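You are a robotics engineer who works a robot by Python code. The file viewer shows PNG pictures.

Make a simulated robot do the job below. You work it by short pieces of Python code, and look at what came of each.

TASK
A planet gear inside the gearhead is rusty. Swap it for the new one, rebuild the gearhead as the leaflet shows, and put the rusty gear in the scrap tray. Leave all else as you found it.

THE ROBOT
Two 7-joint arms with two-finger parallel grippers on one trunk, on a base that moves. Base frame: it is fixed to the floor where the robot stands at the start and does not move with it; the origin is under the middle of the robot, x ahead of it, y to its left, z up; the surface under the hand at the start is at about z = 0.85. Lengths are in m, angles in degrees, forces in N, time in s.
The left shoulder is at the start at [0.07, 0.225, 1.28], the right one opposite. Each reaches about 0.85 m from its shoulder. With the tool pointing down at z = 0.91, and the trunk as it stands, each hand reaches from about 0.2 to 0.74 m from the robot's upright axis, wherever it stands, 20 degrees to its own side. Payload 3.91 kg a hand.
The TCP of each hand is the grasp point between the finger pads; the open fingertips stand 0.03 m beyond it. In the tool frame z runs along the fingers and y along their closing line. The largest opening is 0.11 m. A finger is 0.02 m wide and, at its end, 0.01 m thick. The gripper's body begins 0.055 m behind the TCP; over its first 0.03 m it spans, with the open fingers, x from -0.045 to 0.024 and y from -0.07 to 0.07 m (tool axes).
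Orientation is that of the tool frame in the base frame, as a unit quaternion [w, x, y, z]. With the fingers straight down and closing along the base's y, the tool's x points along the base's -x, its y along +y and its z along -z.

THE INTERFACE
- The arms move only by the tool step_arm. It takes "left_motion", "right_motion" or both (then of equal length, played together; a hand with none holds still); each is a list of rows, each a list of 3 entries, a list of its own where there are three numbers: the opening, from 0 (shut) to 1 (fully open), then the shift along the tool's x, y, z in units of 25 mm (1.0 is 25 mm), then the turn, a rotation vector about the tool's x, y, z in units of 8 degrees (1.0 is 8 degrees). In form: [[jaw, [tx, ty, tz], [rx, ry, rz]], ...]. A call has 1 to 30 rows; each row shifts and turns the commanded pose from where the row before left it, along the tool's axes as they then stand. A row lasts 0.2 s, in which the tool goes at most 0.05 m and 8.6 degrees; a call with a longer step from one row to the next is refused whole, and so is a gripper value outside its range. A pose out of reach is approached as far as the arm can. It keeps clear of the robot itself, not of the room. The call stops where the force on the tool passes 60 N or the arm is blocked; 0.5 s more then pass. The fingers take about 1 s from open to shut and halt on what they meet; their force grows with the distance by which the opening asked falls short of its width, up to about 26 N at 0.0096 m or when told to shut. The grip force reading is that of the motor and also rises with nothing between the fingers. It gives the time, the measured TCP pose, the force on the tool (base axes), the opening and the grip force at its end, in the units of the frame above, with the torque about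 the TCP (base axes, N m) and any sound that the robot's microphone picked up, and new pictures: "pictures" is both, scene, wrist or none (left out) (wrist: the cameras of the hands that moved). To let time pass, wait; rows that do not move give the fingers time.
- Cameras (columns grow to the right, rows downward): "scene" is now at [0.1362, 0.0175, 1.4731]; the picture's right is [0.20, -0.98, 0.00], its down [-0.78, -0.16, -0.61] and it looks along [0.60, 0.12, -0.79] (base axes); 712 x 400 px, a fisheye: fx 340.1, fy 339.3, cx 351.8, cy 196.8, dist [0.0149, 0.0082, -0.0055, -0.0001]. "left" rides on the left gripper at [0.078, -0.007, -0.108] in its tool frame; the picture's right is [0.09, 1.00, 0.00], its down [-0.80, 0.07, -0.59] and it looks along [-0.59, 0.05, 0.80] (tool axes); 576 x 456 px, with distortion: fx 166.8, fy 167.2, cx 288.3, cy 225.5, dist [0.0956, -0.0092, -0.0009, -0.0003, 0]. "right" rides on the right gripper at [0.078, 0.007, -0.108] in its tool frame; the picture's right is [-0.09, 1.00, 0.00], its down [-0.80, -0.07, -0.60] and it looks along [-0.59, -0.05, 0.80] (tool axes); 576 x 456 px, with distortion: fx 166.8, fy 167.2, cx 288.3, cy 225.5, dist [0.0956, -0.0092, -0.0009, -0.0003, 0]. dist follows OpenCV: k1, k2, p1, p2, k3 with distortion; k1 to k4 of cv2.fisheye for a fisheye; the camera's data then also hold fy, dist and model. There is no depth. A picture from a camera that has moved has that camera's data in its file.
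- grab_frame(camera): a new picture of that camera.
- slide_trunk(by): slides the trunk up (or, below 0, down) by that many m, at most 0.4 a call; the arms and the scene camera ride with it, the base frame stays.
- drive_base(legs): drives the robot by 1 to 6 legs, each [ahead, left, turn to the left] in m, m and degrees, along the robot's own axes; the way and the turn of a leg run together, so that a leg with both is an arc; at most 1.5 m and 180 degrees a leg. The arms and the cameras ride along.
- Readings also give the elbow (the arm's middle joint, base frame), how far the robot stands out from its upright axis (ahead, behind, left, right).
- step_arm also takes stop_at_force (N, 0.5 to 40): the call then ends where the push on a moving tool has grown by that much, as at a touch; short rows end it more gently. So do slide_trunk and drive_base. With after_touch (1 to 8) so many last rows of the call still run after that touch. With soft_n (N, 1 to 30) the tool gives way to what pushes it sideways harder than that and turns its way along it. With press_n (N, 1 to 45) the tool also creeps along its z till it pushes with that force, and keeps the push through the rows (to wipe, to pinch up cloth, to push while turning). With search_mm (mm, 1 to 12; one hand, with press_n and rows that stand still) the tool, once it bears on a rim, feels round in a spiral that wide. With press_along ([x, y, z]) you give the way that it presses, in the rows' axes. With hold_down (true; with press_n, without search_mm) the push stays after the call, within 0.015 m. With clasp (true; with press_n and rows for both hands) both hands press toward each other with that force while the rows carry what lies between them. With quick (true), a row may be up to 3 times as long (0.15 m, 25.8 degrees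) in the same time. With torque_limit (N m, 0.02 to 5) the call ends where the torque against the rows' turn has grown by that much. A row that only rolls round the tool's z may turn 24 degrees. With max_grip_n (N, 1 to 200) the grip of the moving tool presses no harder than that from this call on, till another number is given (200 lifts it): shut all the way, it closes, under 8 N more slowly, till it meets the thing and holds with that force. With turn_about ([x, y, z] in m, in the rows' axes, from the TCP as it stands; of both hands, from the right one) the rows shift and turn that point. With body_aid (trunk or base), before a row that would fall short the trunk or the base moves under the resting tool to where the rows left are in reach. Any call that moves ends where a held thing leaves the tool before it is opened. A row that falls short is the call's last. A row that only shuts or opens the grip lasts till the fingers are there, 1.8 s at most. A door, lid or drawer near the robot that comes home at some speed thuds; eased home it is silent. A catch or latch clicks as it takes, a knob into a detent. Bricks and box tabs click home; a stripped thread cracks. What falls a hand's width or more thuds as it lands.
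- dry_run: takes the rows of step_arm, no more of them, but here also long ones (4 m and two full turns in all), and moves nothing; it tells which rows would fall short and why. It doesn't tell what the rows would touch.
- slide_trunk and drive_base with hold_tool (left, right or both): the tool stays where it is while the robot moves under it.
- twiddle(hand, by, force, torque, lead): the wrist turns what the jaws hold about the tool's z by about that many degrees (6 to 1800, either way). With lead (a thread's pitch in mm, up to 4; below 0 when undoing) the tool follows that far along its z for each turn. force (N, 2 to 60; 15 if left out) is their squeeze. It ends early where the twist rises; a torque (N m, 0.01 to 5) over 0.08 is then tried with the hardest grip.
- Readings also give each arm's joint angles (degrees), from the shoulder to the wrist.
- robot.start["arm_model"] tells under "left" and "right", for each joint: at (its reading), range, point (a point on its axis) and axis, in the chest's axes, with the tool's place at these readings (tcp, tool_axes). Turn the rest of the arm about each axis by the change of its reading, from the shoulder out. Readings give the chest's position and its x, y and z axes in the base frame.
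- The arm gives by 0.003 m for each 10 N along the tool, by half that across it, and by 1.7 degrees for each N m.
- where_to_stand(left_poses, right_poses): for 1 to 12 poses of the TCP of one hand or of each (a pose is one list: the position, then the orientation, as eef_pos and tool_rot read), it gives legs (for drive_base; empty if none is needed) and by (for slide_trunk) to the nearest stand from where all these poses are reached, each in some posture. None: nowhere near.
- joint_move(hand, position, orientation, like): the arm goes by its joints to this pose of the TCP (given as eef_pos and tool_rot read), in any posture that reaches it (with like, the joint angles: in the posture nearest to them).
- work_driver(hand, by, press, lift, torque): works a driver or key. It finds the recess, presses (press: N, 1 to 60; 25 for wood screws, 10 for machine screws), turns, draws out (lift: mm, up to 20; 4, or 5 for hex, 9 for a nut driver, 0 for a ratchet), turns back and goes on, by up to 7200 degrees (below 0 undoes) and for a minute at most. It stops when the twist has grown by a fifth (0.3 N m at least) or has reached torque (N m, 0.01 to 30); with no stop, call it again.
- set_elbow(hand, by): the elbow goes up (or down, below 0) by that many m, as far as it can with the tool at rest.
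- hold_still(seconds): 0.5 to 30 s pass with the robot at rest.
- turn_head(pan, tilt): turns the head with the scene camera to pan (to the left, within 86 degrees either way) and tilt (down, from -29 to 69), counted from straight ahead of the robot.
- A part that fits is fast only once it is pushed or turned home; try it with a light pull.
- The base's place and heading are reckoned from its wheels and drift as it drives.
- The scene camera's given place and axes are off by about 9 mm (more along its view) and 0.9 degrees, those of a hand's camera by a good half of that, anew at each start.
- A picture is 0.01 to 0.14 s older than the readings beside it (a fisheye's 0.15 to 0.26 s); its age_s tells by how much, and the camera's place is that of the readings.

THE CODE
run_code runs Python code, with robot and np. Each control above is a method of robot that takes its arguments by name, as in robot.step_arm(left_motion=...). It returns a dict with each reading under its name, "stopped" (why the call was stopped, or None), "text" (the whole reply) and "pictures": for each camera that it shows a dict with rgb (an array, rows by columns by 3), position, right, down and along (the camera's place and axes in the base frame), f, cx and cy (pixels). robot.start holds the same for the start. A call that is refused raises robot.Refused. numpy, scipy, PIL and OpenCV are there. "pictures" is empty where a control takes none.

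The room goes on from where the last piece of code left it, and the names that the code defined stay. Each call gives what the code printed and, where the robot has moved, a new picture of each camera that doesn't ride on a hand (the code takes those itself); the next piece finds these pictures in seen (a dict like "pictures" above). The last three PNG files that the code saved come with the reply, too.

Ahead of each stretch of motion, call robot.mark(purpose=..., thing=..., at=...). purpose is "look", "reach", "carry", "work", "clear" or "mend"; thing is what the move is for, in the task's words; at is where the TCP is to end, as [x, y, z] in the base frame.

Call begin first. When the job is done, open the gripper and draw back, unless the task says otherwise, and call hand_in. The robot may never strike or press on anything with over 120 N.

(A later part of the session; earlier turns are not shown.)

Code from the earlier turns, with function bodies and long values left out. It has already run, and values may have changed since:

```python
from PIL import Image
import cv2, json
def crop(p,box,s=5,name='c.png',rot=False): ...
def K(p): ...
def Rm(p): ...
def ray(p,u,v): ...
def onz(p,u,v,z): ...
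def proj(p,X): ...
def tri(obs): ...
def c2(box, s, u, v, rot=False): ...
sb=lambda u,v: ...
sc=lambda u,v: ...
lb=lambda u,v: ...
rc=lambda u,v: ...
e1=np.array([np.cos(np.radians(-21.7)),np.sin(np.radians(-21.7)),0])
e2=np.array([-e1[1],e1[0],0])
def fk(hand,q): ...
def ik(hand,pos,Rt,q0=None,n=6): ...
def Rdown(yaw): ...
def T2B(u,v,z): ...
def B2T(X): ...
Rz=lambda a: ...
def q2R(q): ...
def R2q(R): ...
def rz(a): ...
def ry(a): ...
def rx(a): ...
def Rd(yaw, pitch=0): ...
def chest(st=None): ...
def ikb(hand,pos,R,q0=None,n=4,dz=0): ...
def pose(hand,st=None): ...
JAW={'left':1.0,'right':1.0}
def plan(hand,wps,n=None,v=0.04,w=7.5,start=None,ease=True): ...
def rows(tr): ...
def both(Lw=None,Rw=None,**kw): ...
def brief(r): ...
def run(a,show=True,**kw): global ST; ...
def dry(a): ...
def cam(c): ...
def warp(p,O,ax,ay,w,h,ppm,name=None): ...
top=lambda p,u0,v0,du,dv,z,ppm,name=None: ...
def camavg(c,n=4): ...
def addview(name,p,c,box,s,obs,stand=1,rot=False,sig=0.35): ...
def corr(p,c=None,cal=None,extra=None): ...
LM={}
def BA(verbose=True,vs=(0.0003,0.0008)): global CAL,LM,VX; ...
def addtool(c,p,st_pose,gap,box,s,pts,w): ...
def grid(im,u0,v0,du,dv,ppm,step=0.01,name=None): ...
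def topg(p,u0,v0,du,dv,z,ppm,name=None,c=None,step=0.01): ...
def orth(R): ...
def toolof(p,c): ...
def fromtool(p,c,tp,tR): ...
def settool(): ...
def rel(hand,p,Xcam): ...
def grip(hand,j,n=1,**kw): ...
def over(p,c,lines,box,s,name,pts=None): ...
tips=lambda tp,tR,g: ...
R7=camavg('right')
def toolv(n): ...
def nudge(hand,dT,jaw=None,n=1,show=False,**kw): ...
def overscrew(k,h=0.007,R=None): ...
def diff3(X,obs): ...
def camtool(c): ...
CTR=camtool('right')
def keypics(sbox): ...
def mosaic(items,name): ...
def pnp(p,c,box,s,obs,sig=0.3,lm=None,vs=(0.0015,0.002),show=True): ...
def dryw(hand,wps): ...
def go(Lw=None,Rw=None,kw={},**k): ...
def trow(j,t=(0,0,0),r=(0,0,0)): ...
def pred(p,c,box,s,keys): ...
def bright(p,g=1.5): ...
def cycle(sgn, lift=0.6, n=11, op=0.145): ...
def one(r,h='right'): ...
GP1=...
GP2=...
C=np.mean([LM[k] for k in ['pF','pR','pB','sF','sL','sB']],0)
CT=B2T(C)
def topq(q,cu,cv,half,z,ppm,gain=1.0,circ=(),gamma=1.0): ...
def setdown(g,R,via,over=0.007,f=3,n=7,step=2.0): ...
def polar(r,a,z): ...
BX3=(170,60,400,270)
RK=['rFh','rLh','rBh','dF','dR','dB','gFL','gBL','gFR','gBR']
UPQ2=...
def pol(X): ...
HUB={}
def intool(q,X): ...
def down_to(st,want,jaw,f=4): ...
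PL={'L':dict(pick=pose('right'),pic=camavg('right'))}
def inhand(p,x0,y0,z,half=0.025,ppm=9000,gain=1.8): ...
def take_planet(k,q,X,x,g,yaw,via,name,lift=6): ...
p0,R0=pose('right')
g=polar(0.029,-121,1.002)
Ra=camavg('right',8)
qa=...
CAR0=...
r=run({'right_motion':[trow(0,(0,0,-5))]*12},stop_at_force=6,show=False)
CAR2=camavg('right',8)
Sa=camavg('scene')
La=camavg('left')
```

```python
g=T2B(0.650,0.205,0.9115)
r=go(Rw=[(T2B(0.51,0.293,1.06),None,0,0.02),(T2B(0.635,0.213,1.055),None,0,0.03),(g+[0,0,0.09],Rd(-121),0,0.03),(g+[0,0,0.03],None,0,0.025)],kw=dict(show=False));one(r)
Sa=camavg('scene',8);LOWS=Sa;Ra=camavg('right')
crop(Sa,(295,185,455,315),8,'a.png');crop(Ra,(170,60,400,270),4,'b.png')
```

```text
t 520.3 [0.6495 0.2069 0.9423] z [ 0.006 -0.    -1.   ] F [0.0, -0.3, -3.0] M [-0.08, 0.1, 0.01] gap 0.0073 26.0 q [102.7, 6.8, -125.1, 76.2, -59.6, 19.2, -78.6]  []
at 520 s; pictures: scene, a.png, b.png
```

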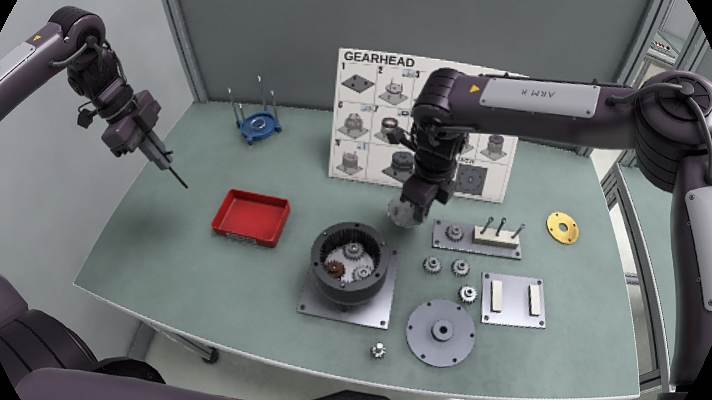

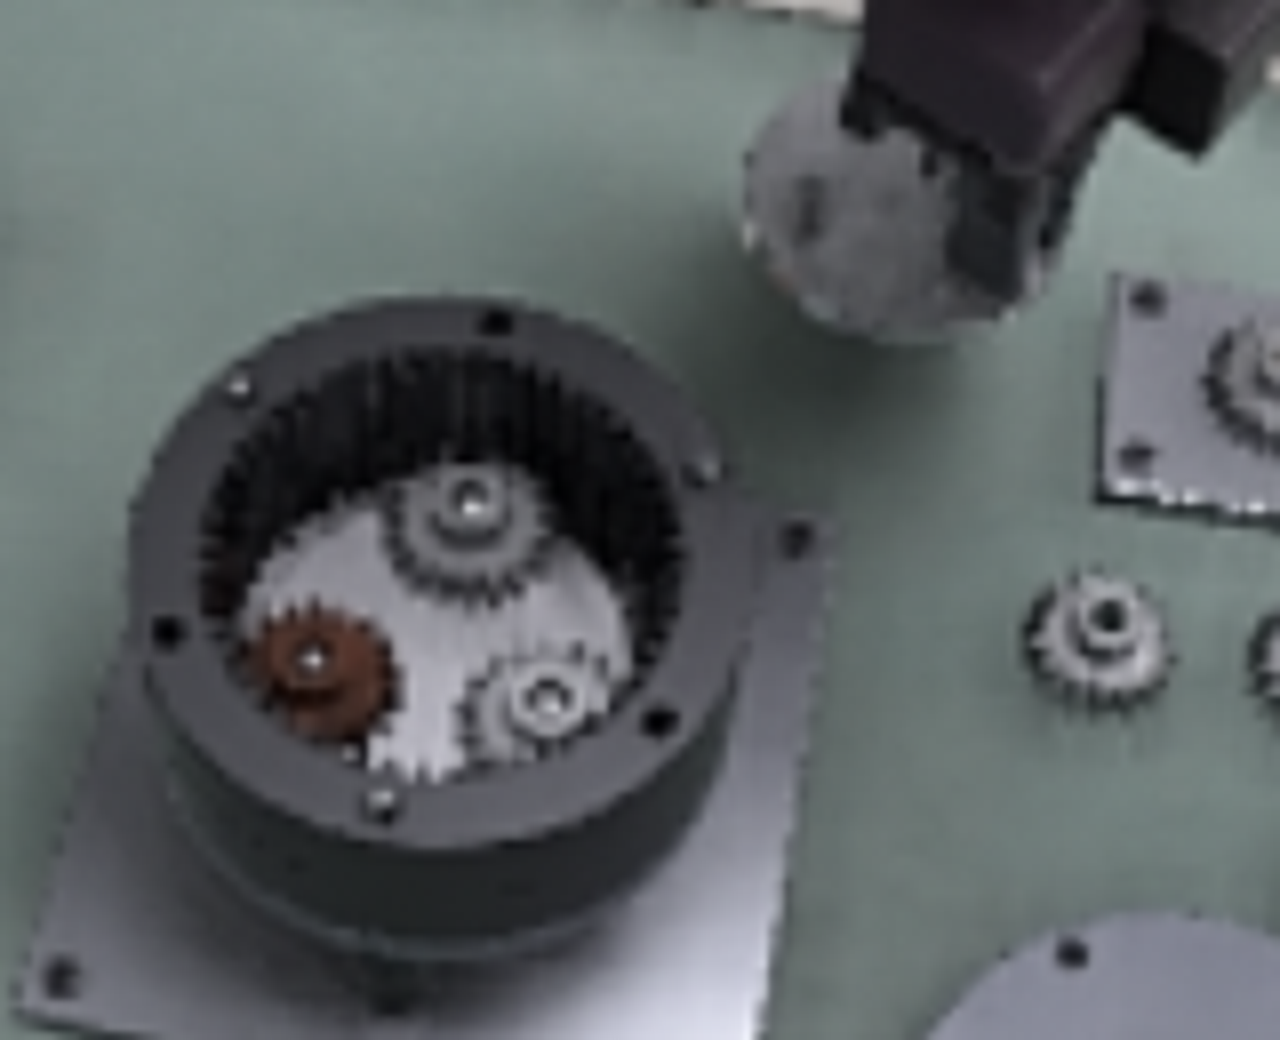

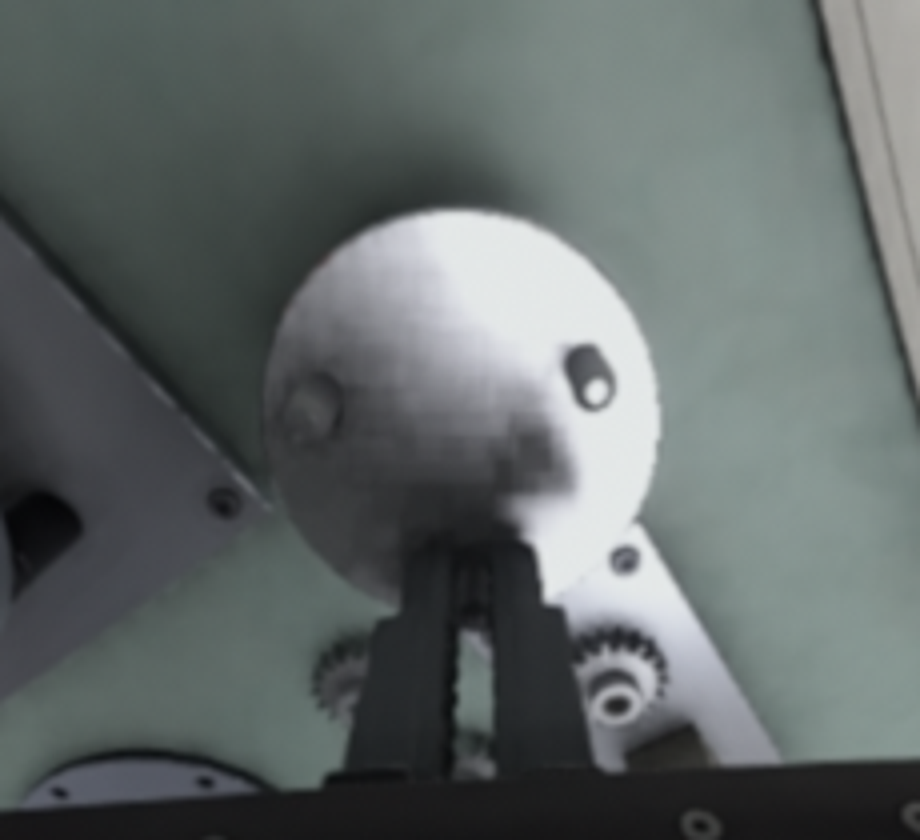

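```python
r=run({'right_motion':[trow(0,(0,0,5))]*5+[trow(0,(0,0,1.5))]*9},stop_at_force=2.5,show=False);one(r)
CAR3=camavg('right',8);CART=pose('right')
mosaic([(CAR0,(220,90,350,230),5),(CAR3,(220,90,350,230),5)],'a.png')
```

```text
t 523.1 [0.6502 0.2054 0.9091] z [ 0.004 -0.002 -1.   ] F [-0.3, -0.6, -3.4] M [-0.08, 0.05, -0.02] gap 0.0073 26.1 q [98.7, 5.5, -126.6, 73.2, -57.3, 17.5, -79.3] stopped in row 12 (right hand): the force on the tool changed by as much as was asked; the commanded pose now lies on the row's line, as far along as the tool got []
at 523 s; pictures: scene, a.png
```

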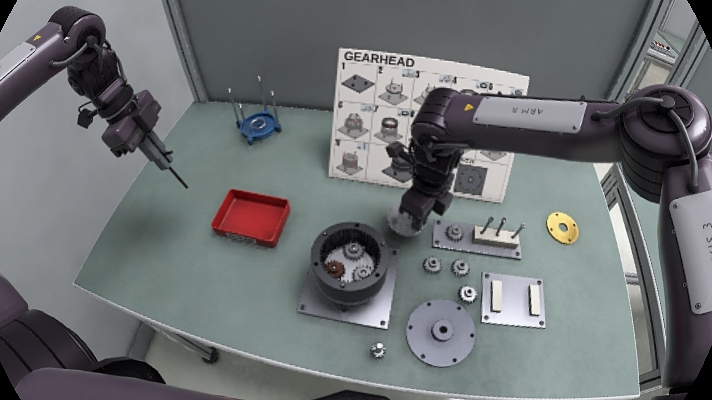

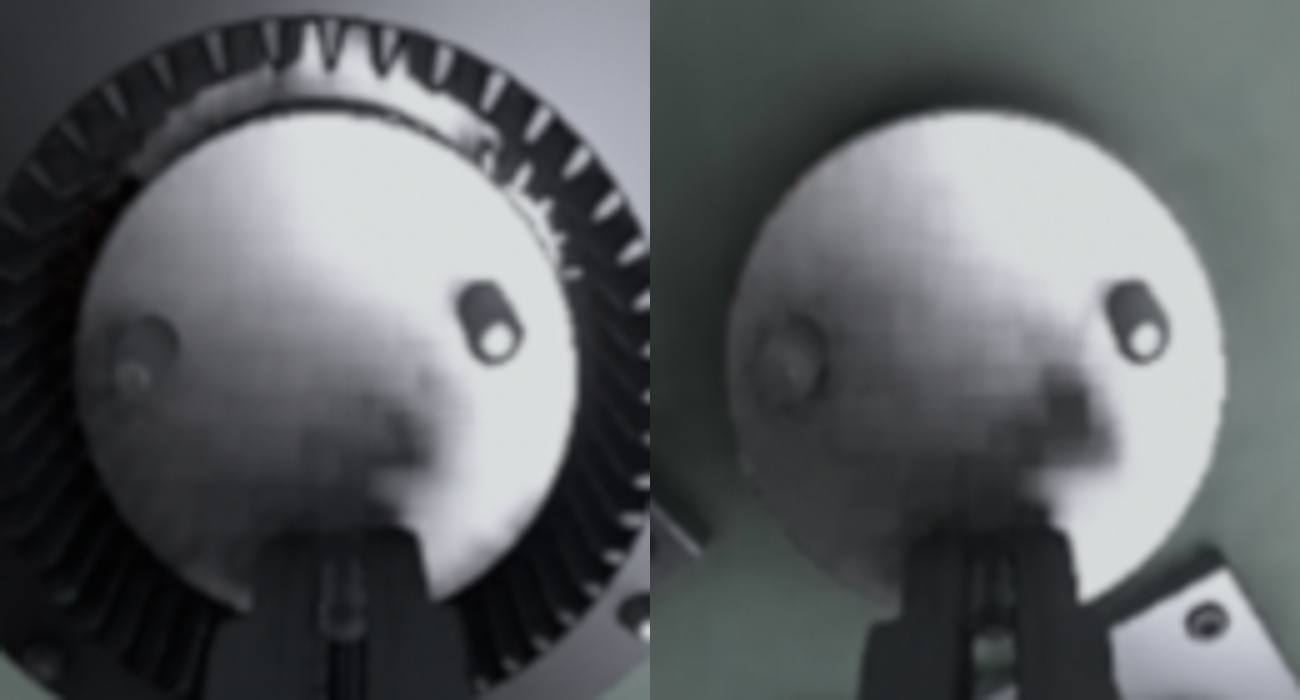

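```python
def onx(q,u,v,x):
    d=ray(q,u,v);o=np.array(q['position']);return o+d*(x-o[0])/d[0]
for uv in [(235,400),(222,530),(155,550),(140,680),(85,915),(528,390),(542,512),(592,520),(610,650),(668,915)]:
    print(uv,(onx(CTR,*c2((250,160,330,260),10,*uv),0.011)*1000).round(1))
robot.mark(purpose="clear",thing="upper carrier",at=list(pose('right')[0]+[0,0,0.03]))
r=run({'right_motion':[trow(0,(0,0,0.9)),trow(0),trow(0.15)]},show=False);one(r)
CAR4=camavg('right',8);CART=pose('right')
mosaic([(CAR3,(220,90,350,230),5),(CAR4,(220,90,350,230),5)],'a.png');crop(bright(R7,2),(270,190,340,260),12,'b.png')
```

```text
(235, 400) [ 11.  -12.7  22.6]
(222, 530) [ 11.  -12.2   1.1]
(155, 550) [ 11.  -17.2  -1.1]
(140, 680) [ 11.  -16.4 -17.7]
(85, 915) [ 11.  -16.9 -40.2]
(528, 390) [11.  13.  20.4]
(542, 512) [11.  12.8  0.5]
(592, 520) [11.  16.5 -1.2]
(610, 650) [ 11.   16.1 -17.8]
(668, 915) [ 11.   16.7 -43. ]
t 524.2 [0.6507 0.2053 0.9075] z [ 0.006  0.002 -1.   ] F [-0.5, 0.0, -0.3] M [-0.01, 0.01, -0.03] gap 0.0164 0.1 q [98.5, 5.4, -126.7, 72.7, -57.2, 17.8, -79.6]  [('right_mean force', [-0.74, -0.02, 0.15])]
at 524 s; pictures: scene, a.png, b.png
```

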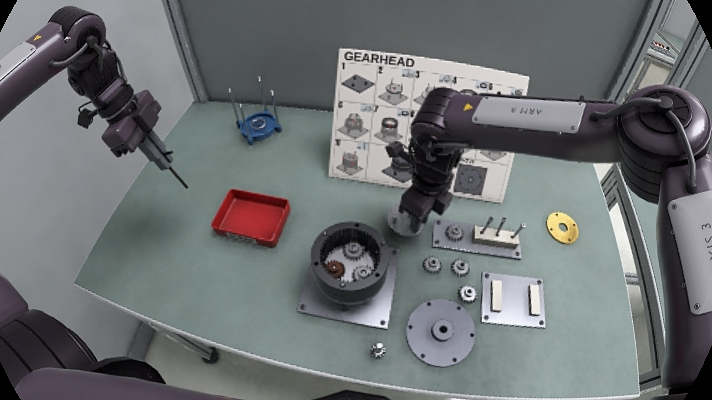

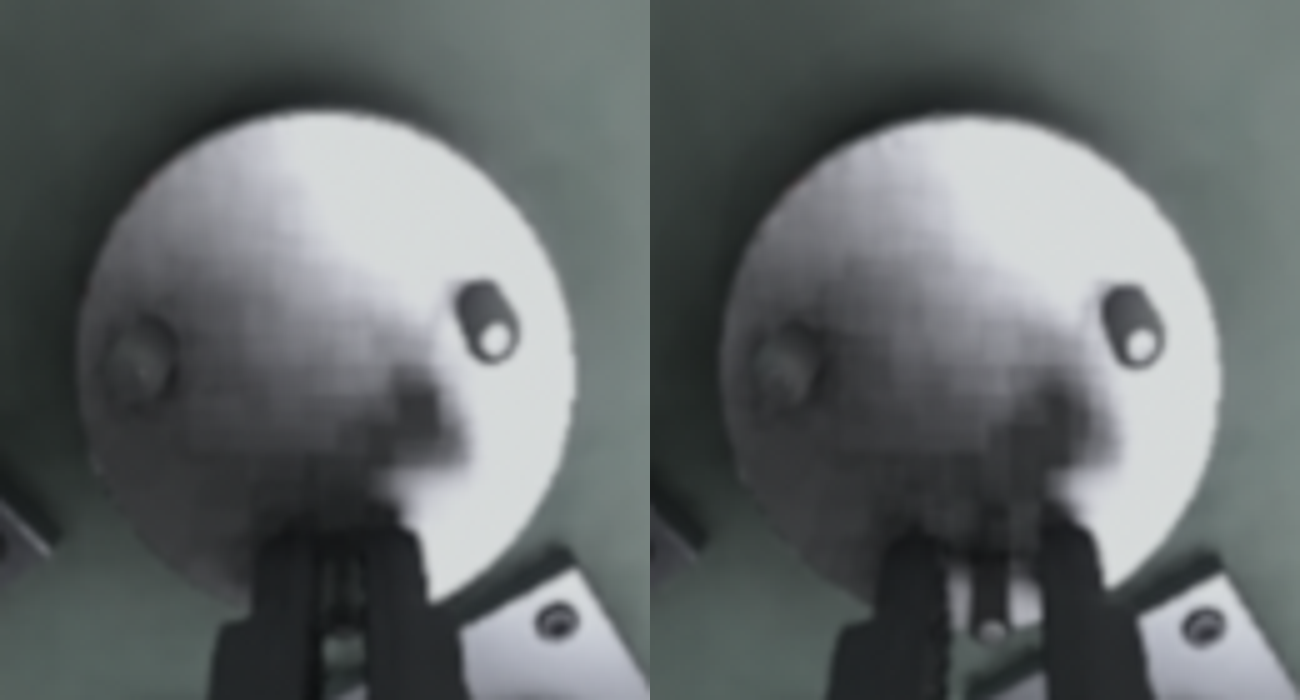

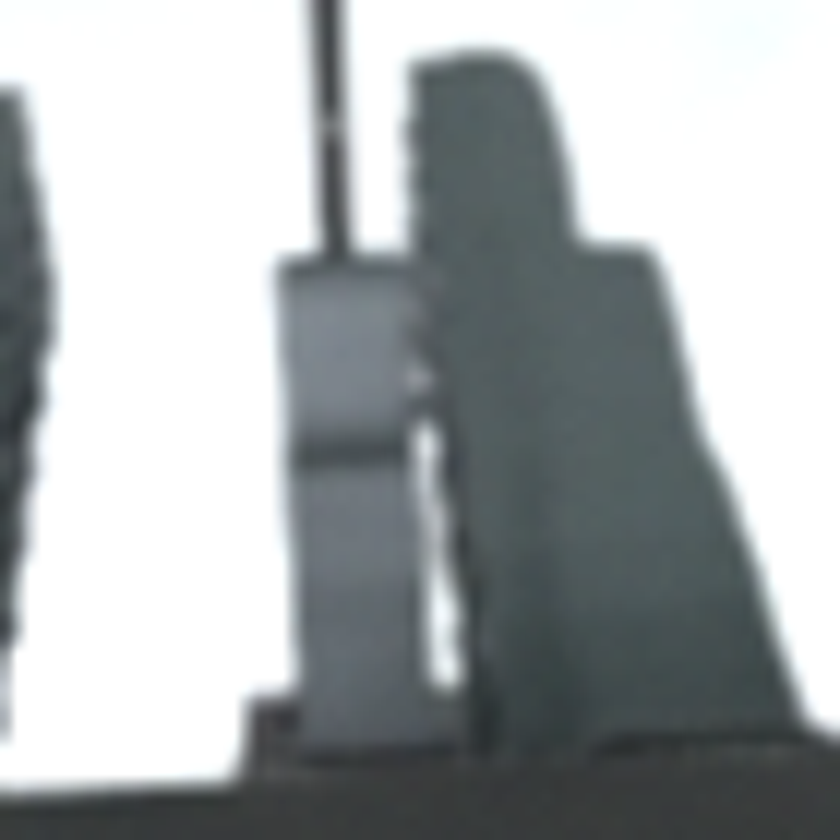

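```python
p0,R0=pose('right');g=polar(0.0255,119,0.995)
robot.mark(purpose="reach",thing="rusty planet gear",at=list(g))
r=go(Rw=[(p0+[0,0,0.03],R0,0.15,0.02),(T2B(0.63,0.215,1.02),Rd(-150),0.17),(T2B(0.52,0.33,1.03),Rd(-225),0.19),(g+[0,0,0.022],Rd(-241),0.19),(g,None,0.19,0.012)],kw=dict(show=False));one(r)
Ra=camavg('right',8)
crop(bright(Ra,1.5),BX3,5,'a.png');pred(Ra,'right',BX3,5,RK)
```

```text
t 528.8 [0.5017 0.3469 0.996 ] z [-0.005  0.004 -1.   ] F [-0.3, -0.4, 0.1] M [-0.02, -0.02, 0.01] gap 0.0206 0.1 q [105.7, -5.5, -108.5, 91.6, -69.2, 15.1, 67.9]  []
{'rFh': [917, 358], 'rLh': [611, 856], 'rBh': [235, 425], 'dF': [870, 733], 'dR': [543, 127], 'dB': [337, 771], 'gFL': [693, 764], 'gBL': [250, 579], 'gFR': [1014, 269], 'gBR': [389, -174]}
at 529 s; pictures: scene, a.png
```

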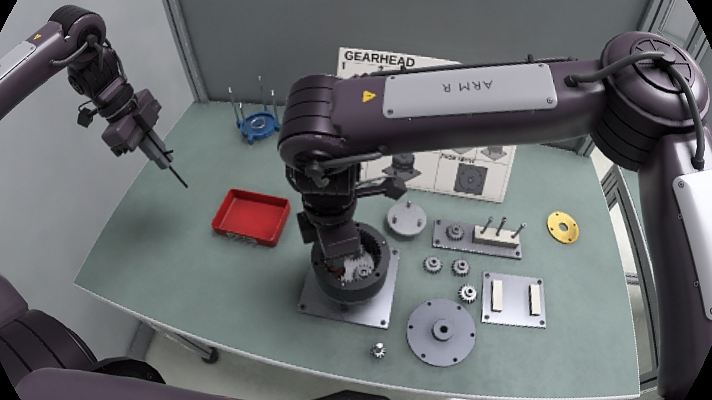

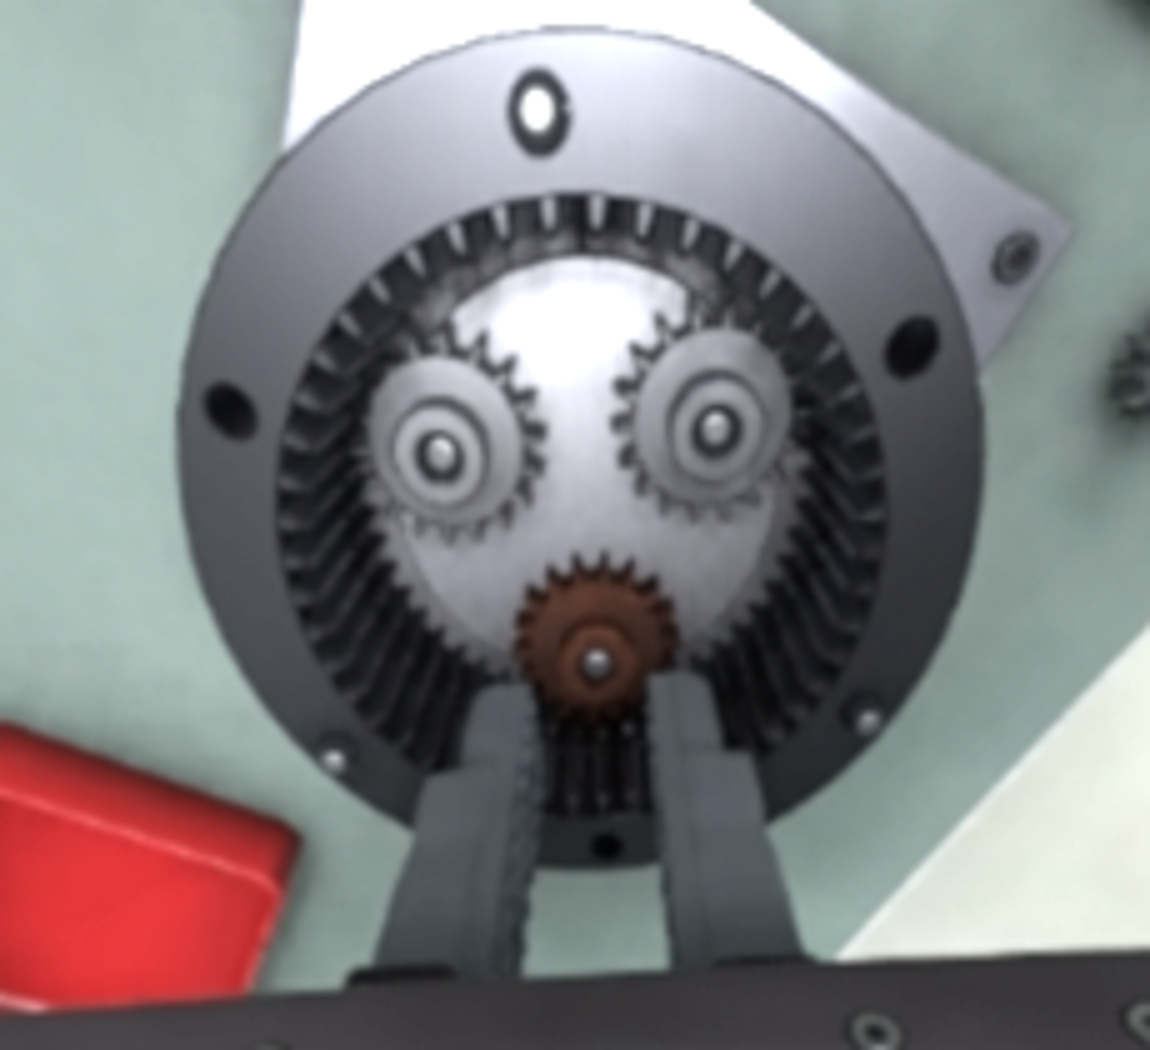

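```python
LOWQ=qa=pnp(Ra,'right',BX3,5,dict(rFh=(912,346),rLh=(607,846),rBh=(231,411),dF=(867,718),dR=(537,109),dB=(334,759),gFR=(1016,257)),vs=(0.003,0.003))
bs=(295,185,455,315)
qs=pnp(LOWS,'scene',bs,8,dict(gFL=(61,977),gBR=(797,538),rLh=(168,633),rFh=(659,720),rBh=(496,321),dF=(382,800),dB=(239,385),dR=(707,465)))
for k,uv,us in [('B',(440,455),(471,500)),('F',(716,427),(545,699)),('L',(597,662),(314,656))]:
    X,e=tri([(qa,*c2(BX3,5,*uv)),(qs,*c2(bs,8,*us))]);print(k,pol(X),[pol(onz(qa,*c2(BX3,5,*uv),z)) for z in (0.9347,0.9335)])
def phase(q,X,z,N,r0,r1,a0=0,a1=360,name=None,ch=None):
    """polar unwrap about X at height z; angles in table frame"""
    A=np.arange(a0,a1,0.25);Rr=np.arange(r0,r1,0.0001)
    aa,rr=np.meshgrid(np.radians(A),Rr)
    Pn=X*[1,1,0]+(rr*np.cos(aa))[...,None]*e1+(rr*np.sin(aa))[...,None]*e2+[0,0,z]
    uv=proj(q,Pn.reshape(-1,3)).reshape(aa.shape+(2,)).astype(np.float32)
    im=cv2.remap(q['rgb'],uv[...,0],uv[...,1],cv2.INTER_CUBIC)
    g=im.astype(float).mean(2).mean(0);g=g-np.polyval(np.polyfit(A,g,2),A)
    c=(g*np.hanning(len(g))*np.exp(-1j*N*np.radians(A))).sum()/len(g)
    return (-np.degrees(np.angle(c))/N)%(360/N),abs(c),im
LHUB={k:polar(0.030,a,0.9347) for k,a in dict(B=-1.0,F=-121.0,L=119.0).items()}
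Image.fromarray(topq(qa,CT[0],CT[1],0.055,0.9225,9500,1.5,(0.046,),0.7)).save('a.png')
print('ring bright phase',phase(qa,C,0.9655,48,0.047,0.0495,-110,-10)[:2],phase(UPQ2,C,0.9655,48,0.047,0.0495,-110,-10)[:2])
```

```text
pnp res [0.1, -0.5, 0.2, -0.1, -0.0, -0.1, -0.1, 0.7, 0.0, 0.0, 0.1, 0.0, -0.4, 0.2] d mm [-1.2  1.   1.3] TCP [0.5012 0.3473 0.9993]
pnp res [0.0, 0.1, 0.0, 0.2, 0.3, -0.1, 0.3, 0.0, 0.1, 0.3, -0.3, -0.3, -0.3, -0.1, -0.1, -0.1] d mm [0.7 0.1 0.3] TCP 
B (np.float64(30.01), np.float64(-0.82), np.float64(0.9371)) [(np.float64(30.22), np.float64(0.82), np.float64(0.9347)), (np.float64(30.3), np.float64(1.48), np.float64(0.9335))]
F (np.float64(29.69), np.float64(-121.0), np.float64(0.9365)) [(np.float64(30.09), np.float64(-121.45), np.float64(0.9347)), (np.float64(30.07), np.float64(-122.02), np.float64(0.9335))]
L (np.float64(29.38), np.float64(119.41), np.float64(0.9372)) [(np.float64(30.64), np.float64(119.08), np.float64(0.9347)), (np.float64(31.22), np.float64(118.99), np.float64(0.9335))]
ring bright phase (np.float64(6.493107205419648), np.float64(5.237721625133695)) (np.float64(6.616274724643736), np.float64(6.126065924071676))
at 529 s; pictures: a.png
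```

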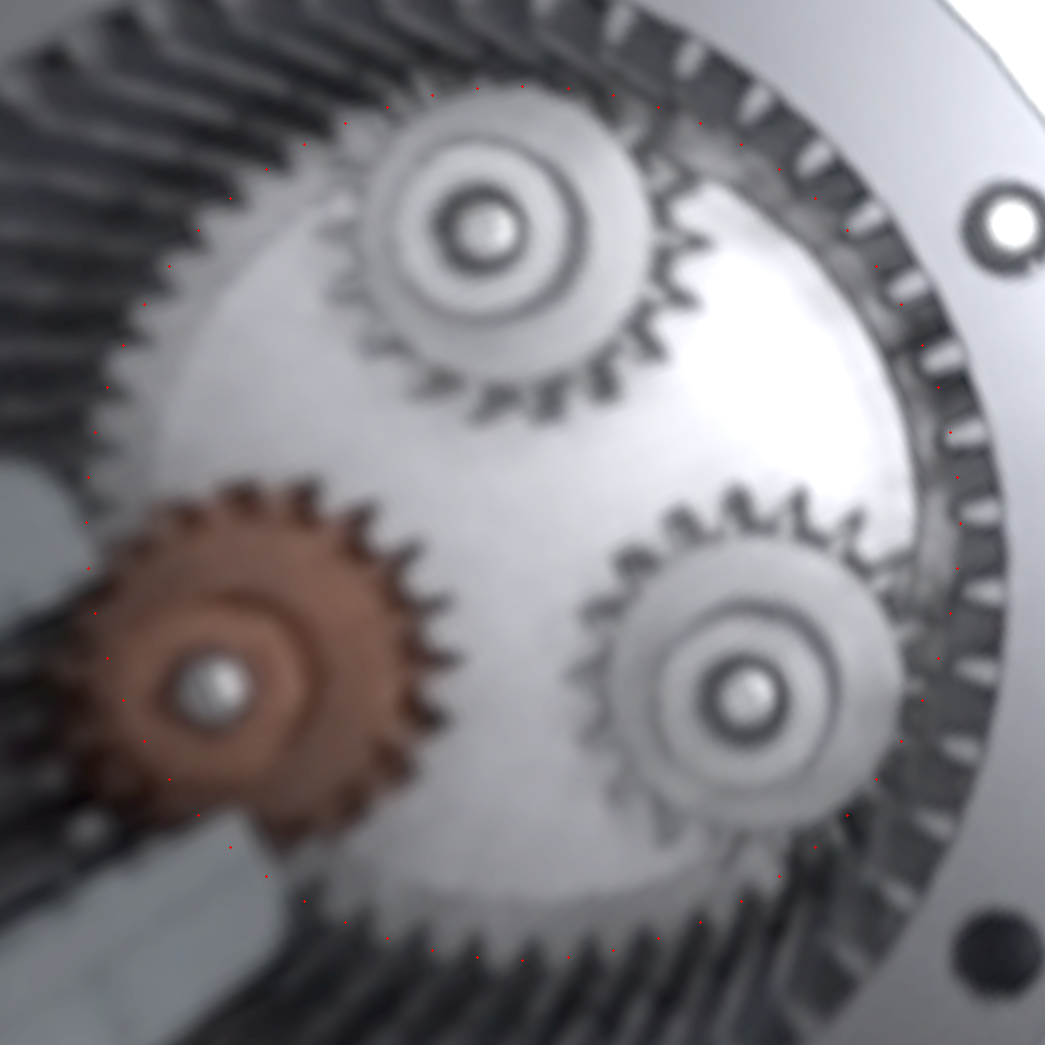

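```python
LHUB={k:polar(0.030,a,0.9367) for k,a in dict(B=-0.7,F=-120.9,L=119.2).items()}
st=intool(qa,LHUB['L']);print(st,B2T(qa['tR'][:,2]))
# go straight down in the world, not along the slightly tilted tool
def wrows(hand,dW,jaw,steps,q=None):
    R=(q['tR'] if q is not None else pose(hand)[1]);o=[]
    for lat,dz in steps: o.append(trow(jaw,R.T@(np.array([dW[0]*lat,dW[1]*lat,-dz]))))
    return o
def wdown(q,X,want,jaw,f=4,last=5,kw={}):
    dW=(X-(q['tp']+q['tR']@(np.array(want)/1000)))*1000
    first=min(3,-dW[2]*.15);rest=-dW[2]-first;n=int(np.ceil(rest/last))
    r=run({'right_motion':wrows('right',dW,jaw,[(1,first)]+[(0,rest/n)]*n,q)},stop_at_force=f,show=False,**kw);one(r);return r
r=wdown(qa,LHUB['L'],(-3.4,0,23.8),0.19,f=3)
Ra=camavg('right',8);crop(bright(Ra,1.5),BX3,5,'a.png')
```

```text
[-2.20627917  0.422839   62.64190057] [-4.63364390e-04  8.64003612e-03 -9.99962567e-01]
t 531.0 [0.5018 0.3442 0.9584] z [-0.005  0.004 -1.   ] F [-0.1, -0.6, 0.1] M [0.03, 0.0, 0.01] gap 0.0206 0.2 q [102.6, -6.8, -112.8, 90.4, -65.4, 12.3, 68.0]  []
at 531 s; pictures: scene, a.png
```

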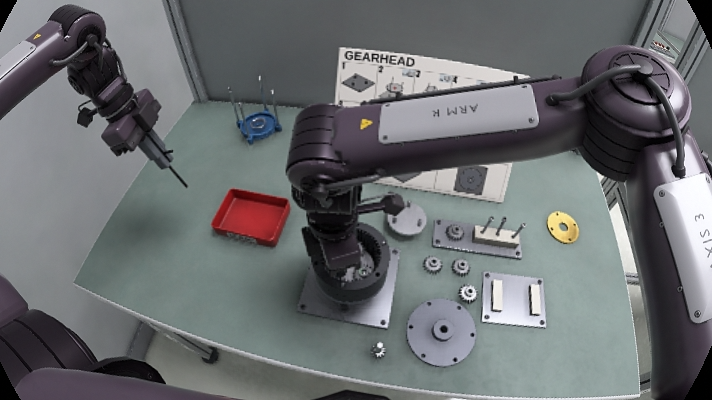

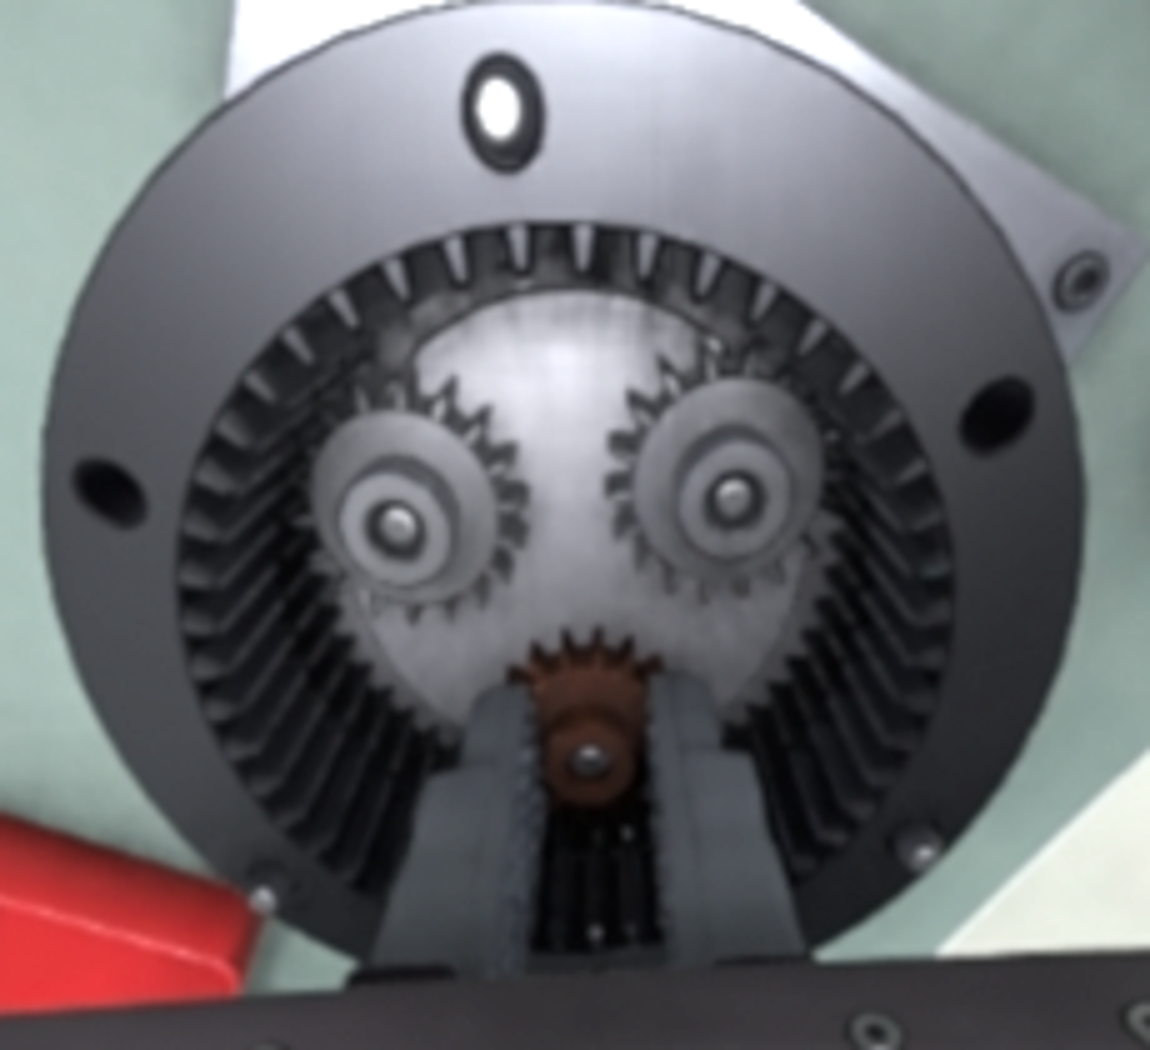

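```python
print(onz(CTR,*c2(BX3,5,589,757),0.0238)*1000)
r=run({'right_motion':[trow(0.19,(0,-1.2,0)),trow(0.19),trow(0)]},show=False);one(r)
RU0=camavg('right',8);RUP=pose('right')
robot.mark(purpose="carry",thing="rusty planet gear",at=list(T2B(0.385,0.35,0.8925)))
r=run({'right_motion':wrows('right',(0,0),0,[(0,-3)]*2+[(0,-5)]*11)},stop_at_force=6,show=False);one(r)
RU1=camavg('right',8);Sa=camavg('scene')
crop(bright(RU0,1.5),BX3,5,'a.png');crop(bright(RU1,1.5),BX3,5,'b.png')
```

```text
[-2.48572551 -1.19881076 23.8       ]
t 532.0 [0.5029 0.3462 0.9567] z [-0.005  0.004 -1.   ] F [-0.8, -1.1, 1.1] M [0.01, -0.01, -0.01] gap 0.0162 25.5 q [102.6, -7.0, -112.9, 89.8, -65.4, 12.5, 67.7]  [('right_mean force', [0.09, -0.08, -0.2])]
t 535.1 [0.5027 0.3455 1.0189] z [-0.005  0.004 -1.   ] F [0.7, -0.1, -1.0] M [-0.02, 0.0, -0.01] gap 0.0161 25.9 q [108.4, -4.7, -106.8, 92.4, -70.7, 17.5, 68.0]  []
at 535 s; pictures: scene, a.png, b.png
```

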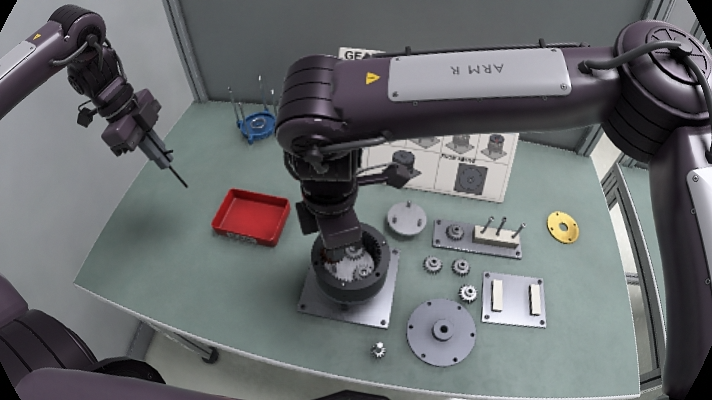

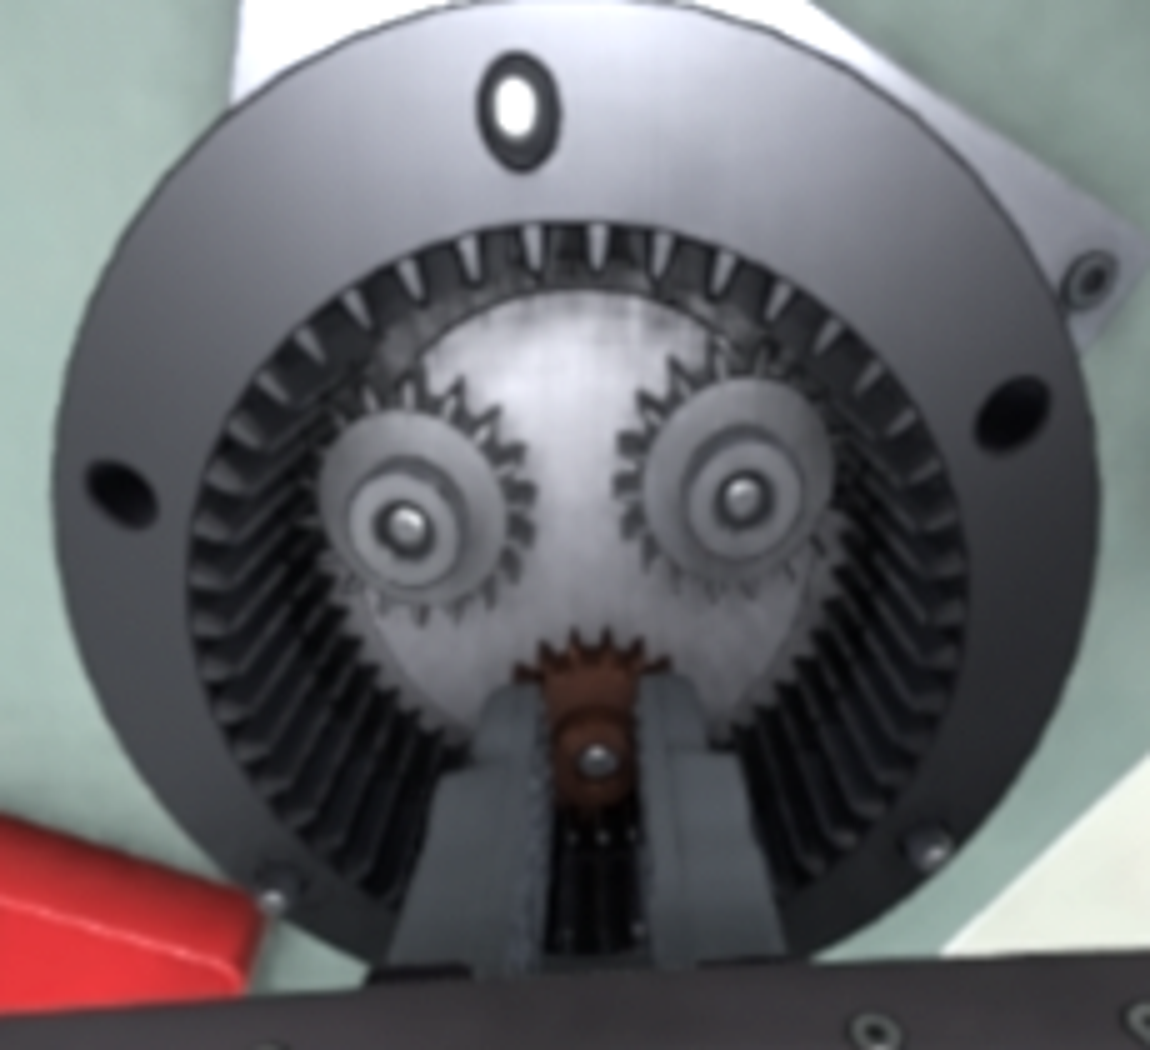

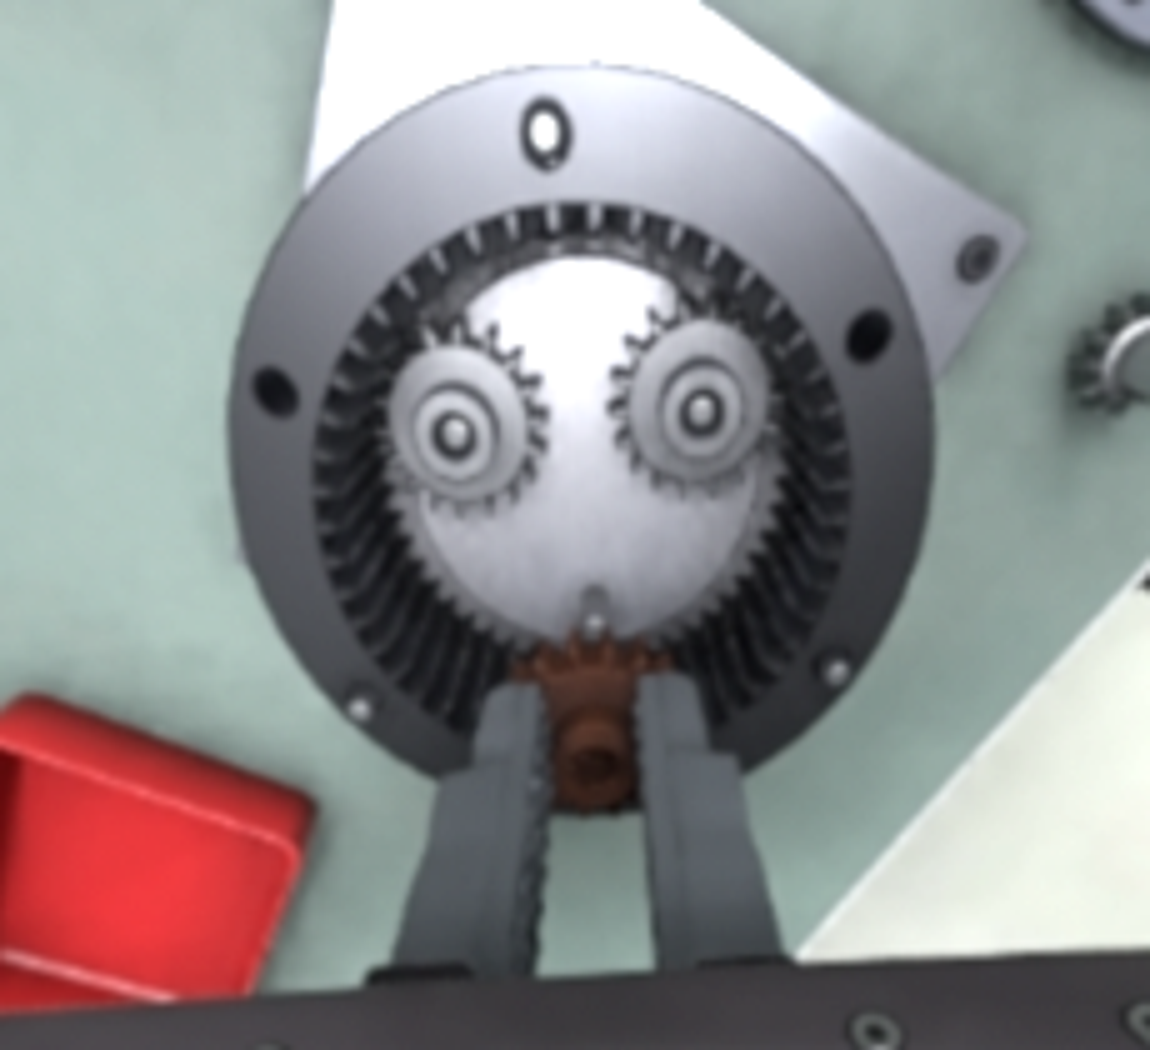

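```python
g=T2B(0.527,0.190,0.8925)
robot.mark(purpose="carry",thing="rusty planet gear",at=list(g))
r=setdown(g,Rd(-268),[(T2B(0.52,0.235,1.025),Rd(-262),0),(T2B(0.527,0.193,0.99),Rd(-268),0)],over=0.005)
RUT=pose('right');RU2=camavg('right')
print('new gear tooth phase',[phase(q,LM['gear'],0.8735,18,0.0162,0.0178,a0,a0+160)[:2] for q in (GP1,GP2) for a0 in (-100,-40,60)])
if r['stopped']:
    robot.mark(purpose="clear",thing="rusty planet gear",at=list(pose('right')[0]+[0,0,0.02]))
    r=run({'right_motion':[trow(0.21)]},show=False)
    p0,R0=pose('right');g=LM['gear']*[1,1,0]+[0,0,0.925]+0.0045*Rd(-260)[:,0]
    robot.mark(purpose="reach",thing="new planet gear",at=list(g))
    r=go(Rw=[(p0+[0,0,0.025],R0,0.21,0.02),(T2B(0.60,0.155,0.955),Rd(-262),0.24),(g+[0,0,0.018],Rd(-260),0.25),(g,None,0.25,0.012)],v=0.03,kw=dict(show=False));one(r)
Ra=camavg('right',8)
crop(bright(Ra,1.4),BX3,5,'a.png');pred(Ra,'right',BX3,5,['gear','rFL','rBL','rFR','h1','h2','h3','kBL'])
```

```text
t 538.8 [0.5282 0.1896 0.894 ] z [ 0.003 -0.007 -1.   ] F [0.4, -0.5, -1.4] M [0.0, 0.03, 0.02] gap 0.0161 26.0 q [96.0, 18.1, -120.7, 101.8, -60.8, -0.5, 79.5] stopped in row 4 (right hand): the force on the tool changed by as much as was asked; the commanded pose now lies on the row's line, as far along as the tool got []
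new gear tooth phase [(np.float64(9.102254137670329), np.float64(7.068243668034826)), (np.float64(9.398201320873543), np.float64(5.886453206804573)), (np.float64(11.88996575109904), np.float64(0.7788681906314195)), (np.float64(9.086231730840286), np.float64(0.32802576686986906)), (np.float64(12.454024592384489), np.float64(2.4121070448748267)), (np.float64(13.28002838206842), np.float64(2.4998205821828527))]
t 541.6 [0.6516 0.122  0.9239] z [ 0.002  0.003 -1.   ] F [0.2, 0.2, -0.6] M [-0.01, -0.02, 0.03] gap 0.0274 0.1 q [99.8, 19.7, -124.2, 80.1, -60.6, 14.0, 51.1]  []
{'gear': [600, 714], 'rFL': [684, 808], 'rBL': [486, 791], 'rFR': [985, -593], 'h1': [637, 414], 'h2': [673, 105], 'h3': [730, -397], 'kBL': [1146, 297]}
at 542 s; pictures: scene, a.png
```

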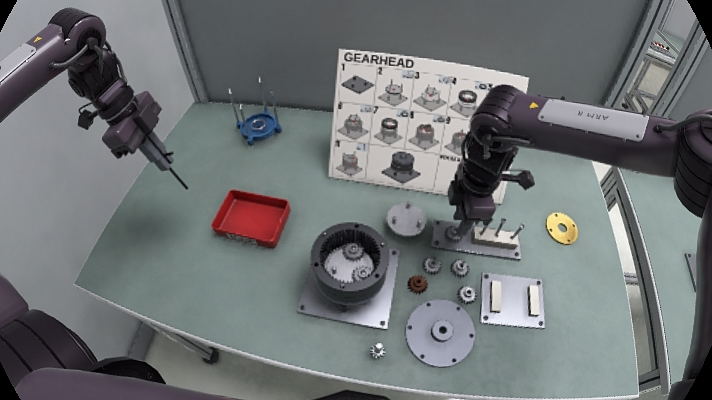

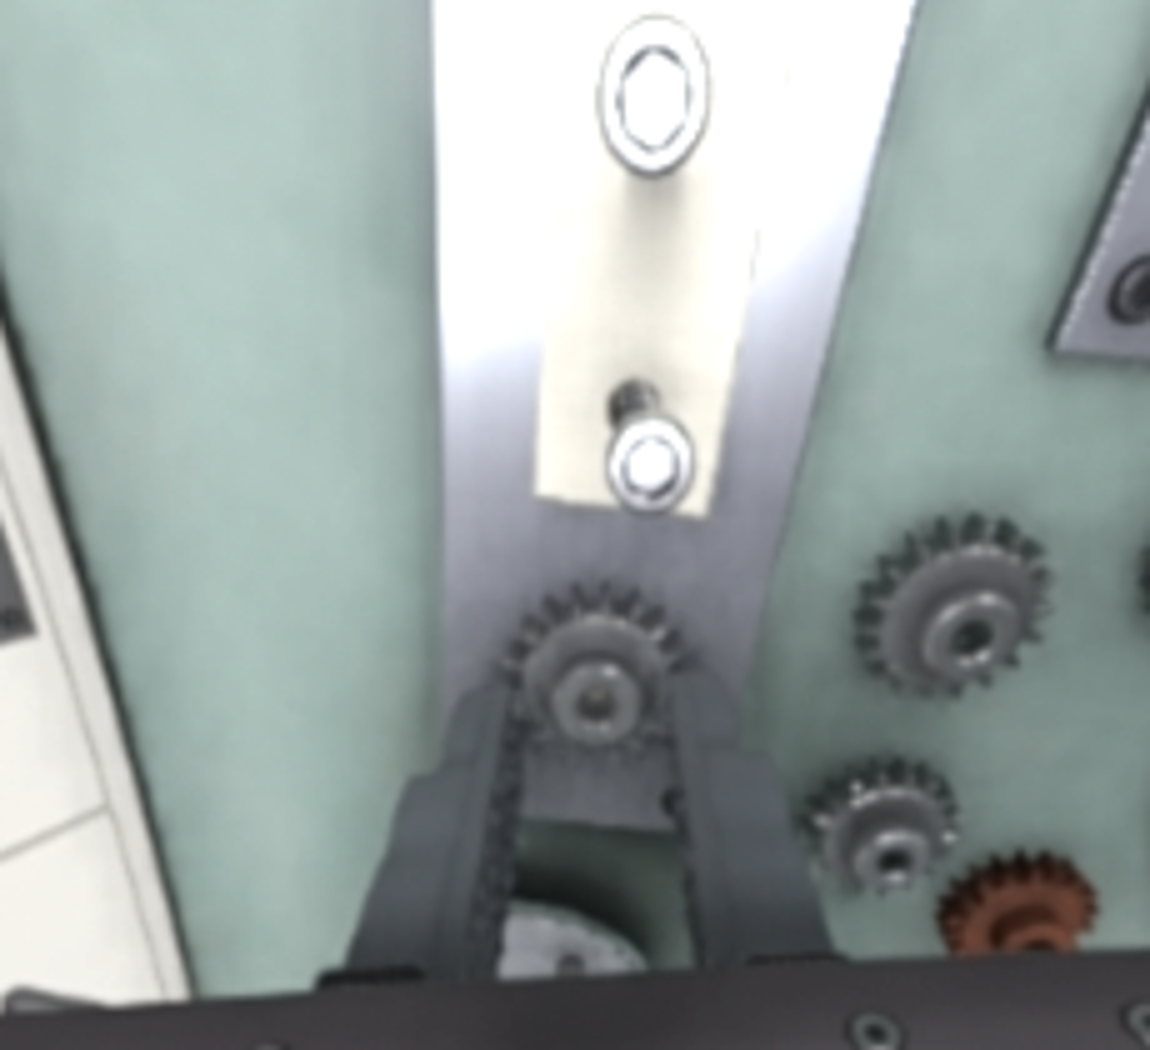

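```python
print({k:B2T(v).round(4) for k,v in LHUB.items()})
print({k:B2T(v).round(4) for k,v in HUB.items()})
Ra=camavg('right',6)
mosaic([(Ra,BX3,4),(RU0,BX3,4)],'a.png')
mosaic([(RU1,BX3,4),(PL['L']['tpic'],BX3,4)],'b.png')
s=camavg('scene',3);crop(s,(150,60,560,340),3,'c.png')
print(JAW)
```

```text
{'B': array([0.5443, 0.323 , 0.9367]), 'F': array([0.4989, 0.2977, 0.9367]), 'L': array([0.4997, 0.3496, 0.9367])}
{'B': array([0.5443, 0.3229, 0.9637]), 'F': array([0.4989, 0.2977, 0.9637]), 'L': array([0.4998, 0.3497, 0.9637])}
{'left': 0.0, 'right': 0.25}
at 542 s; pictures: a.png, b.png, c.png
```

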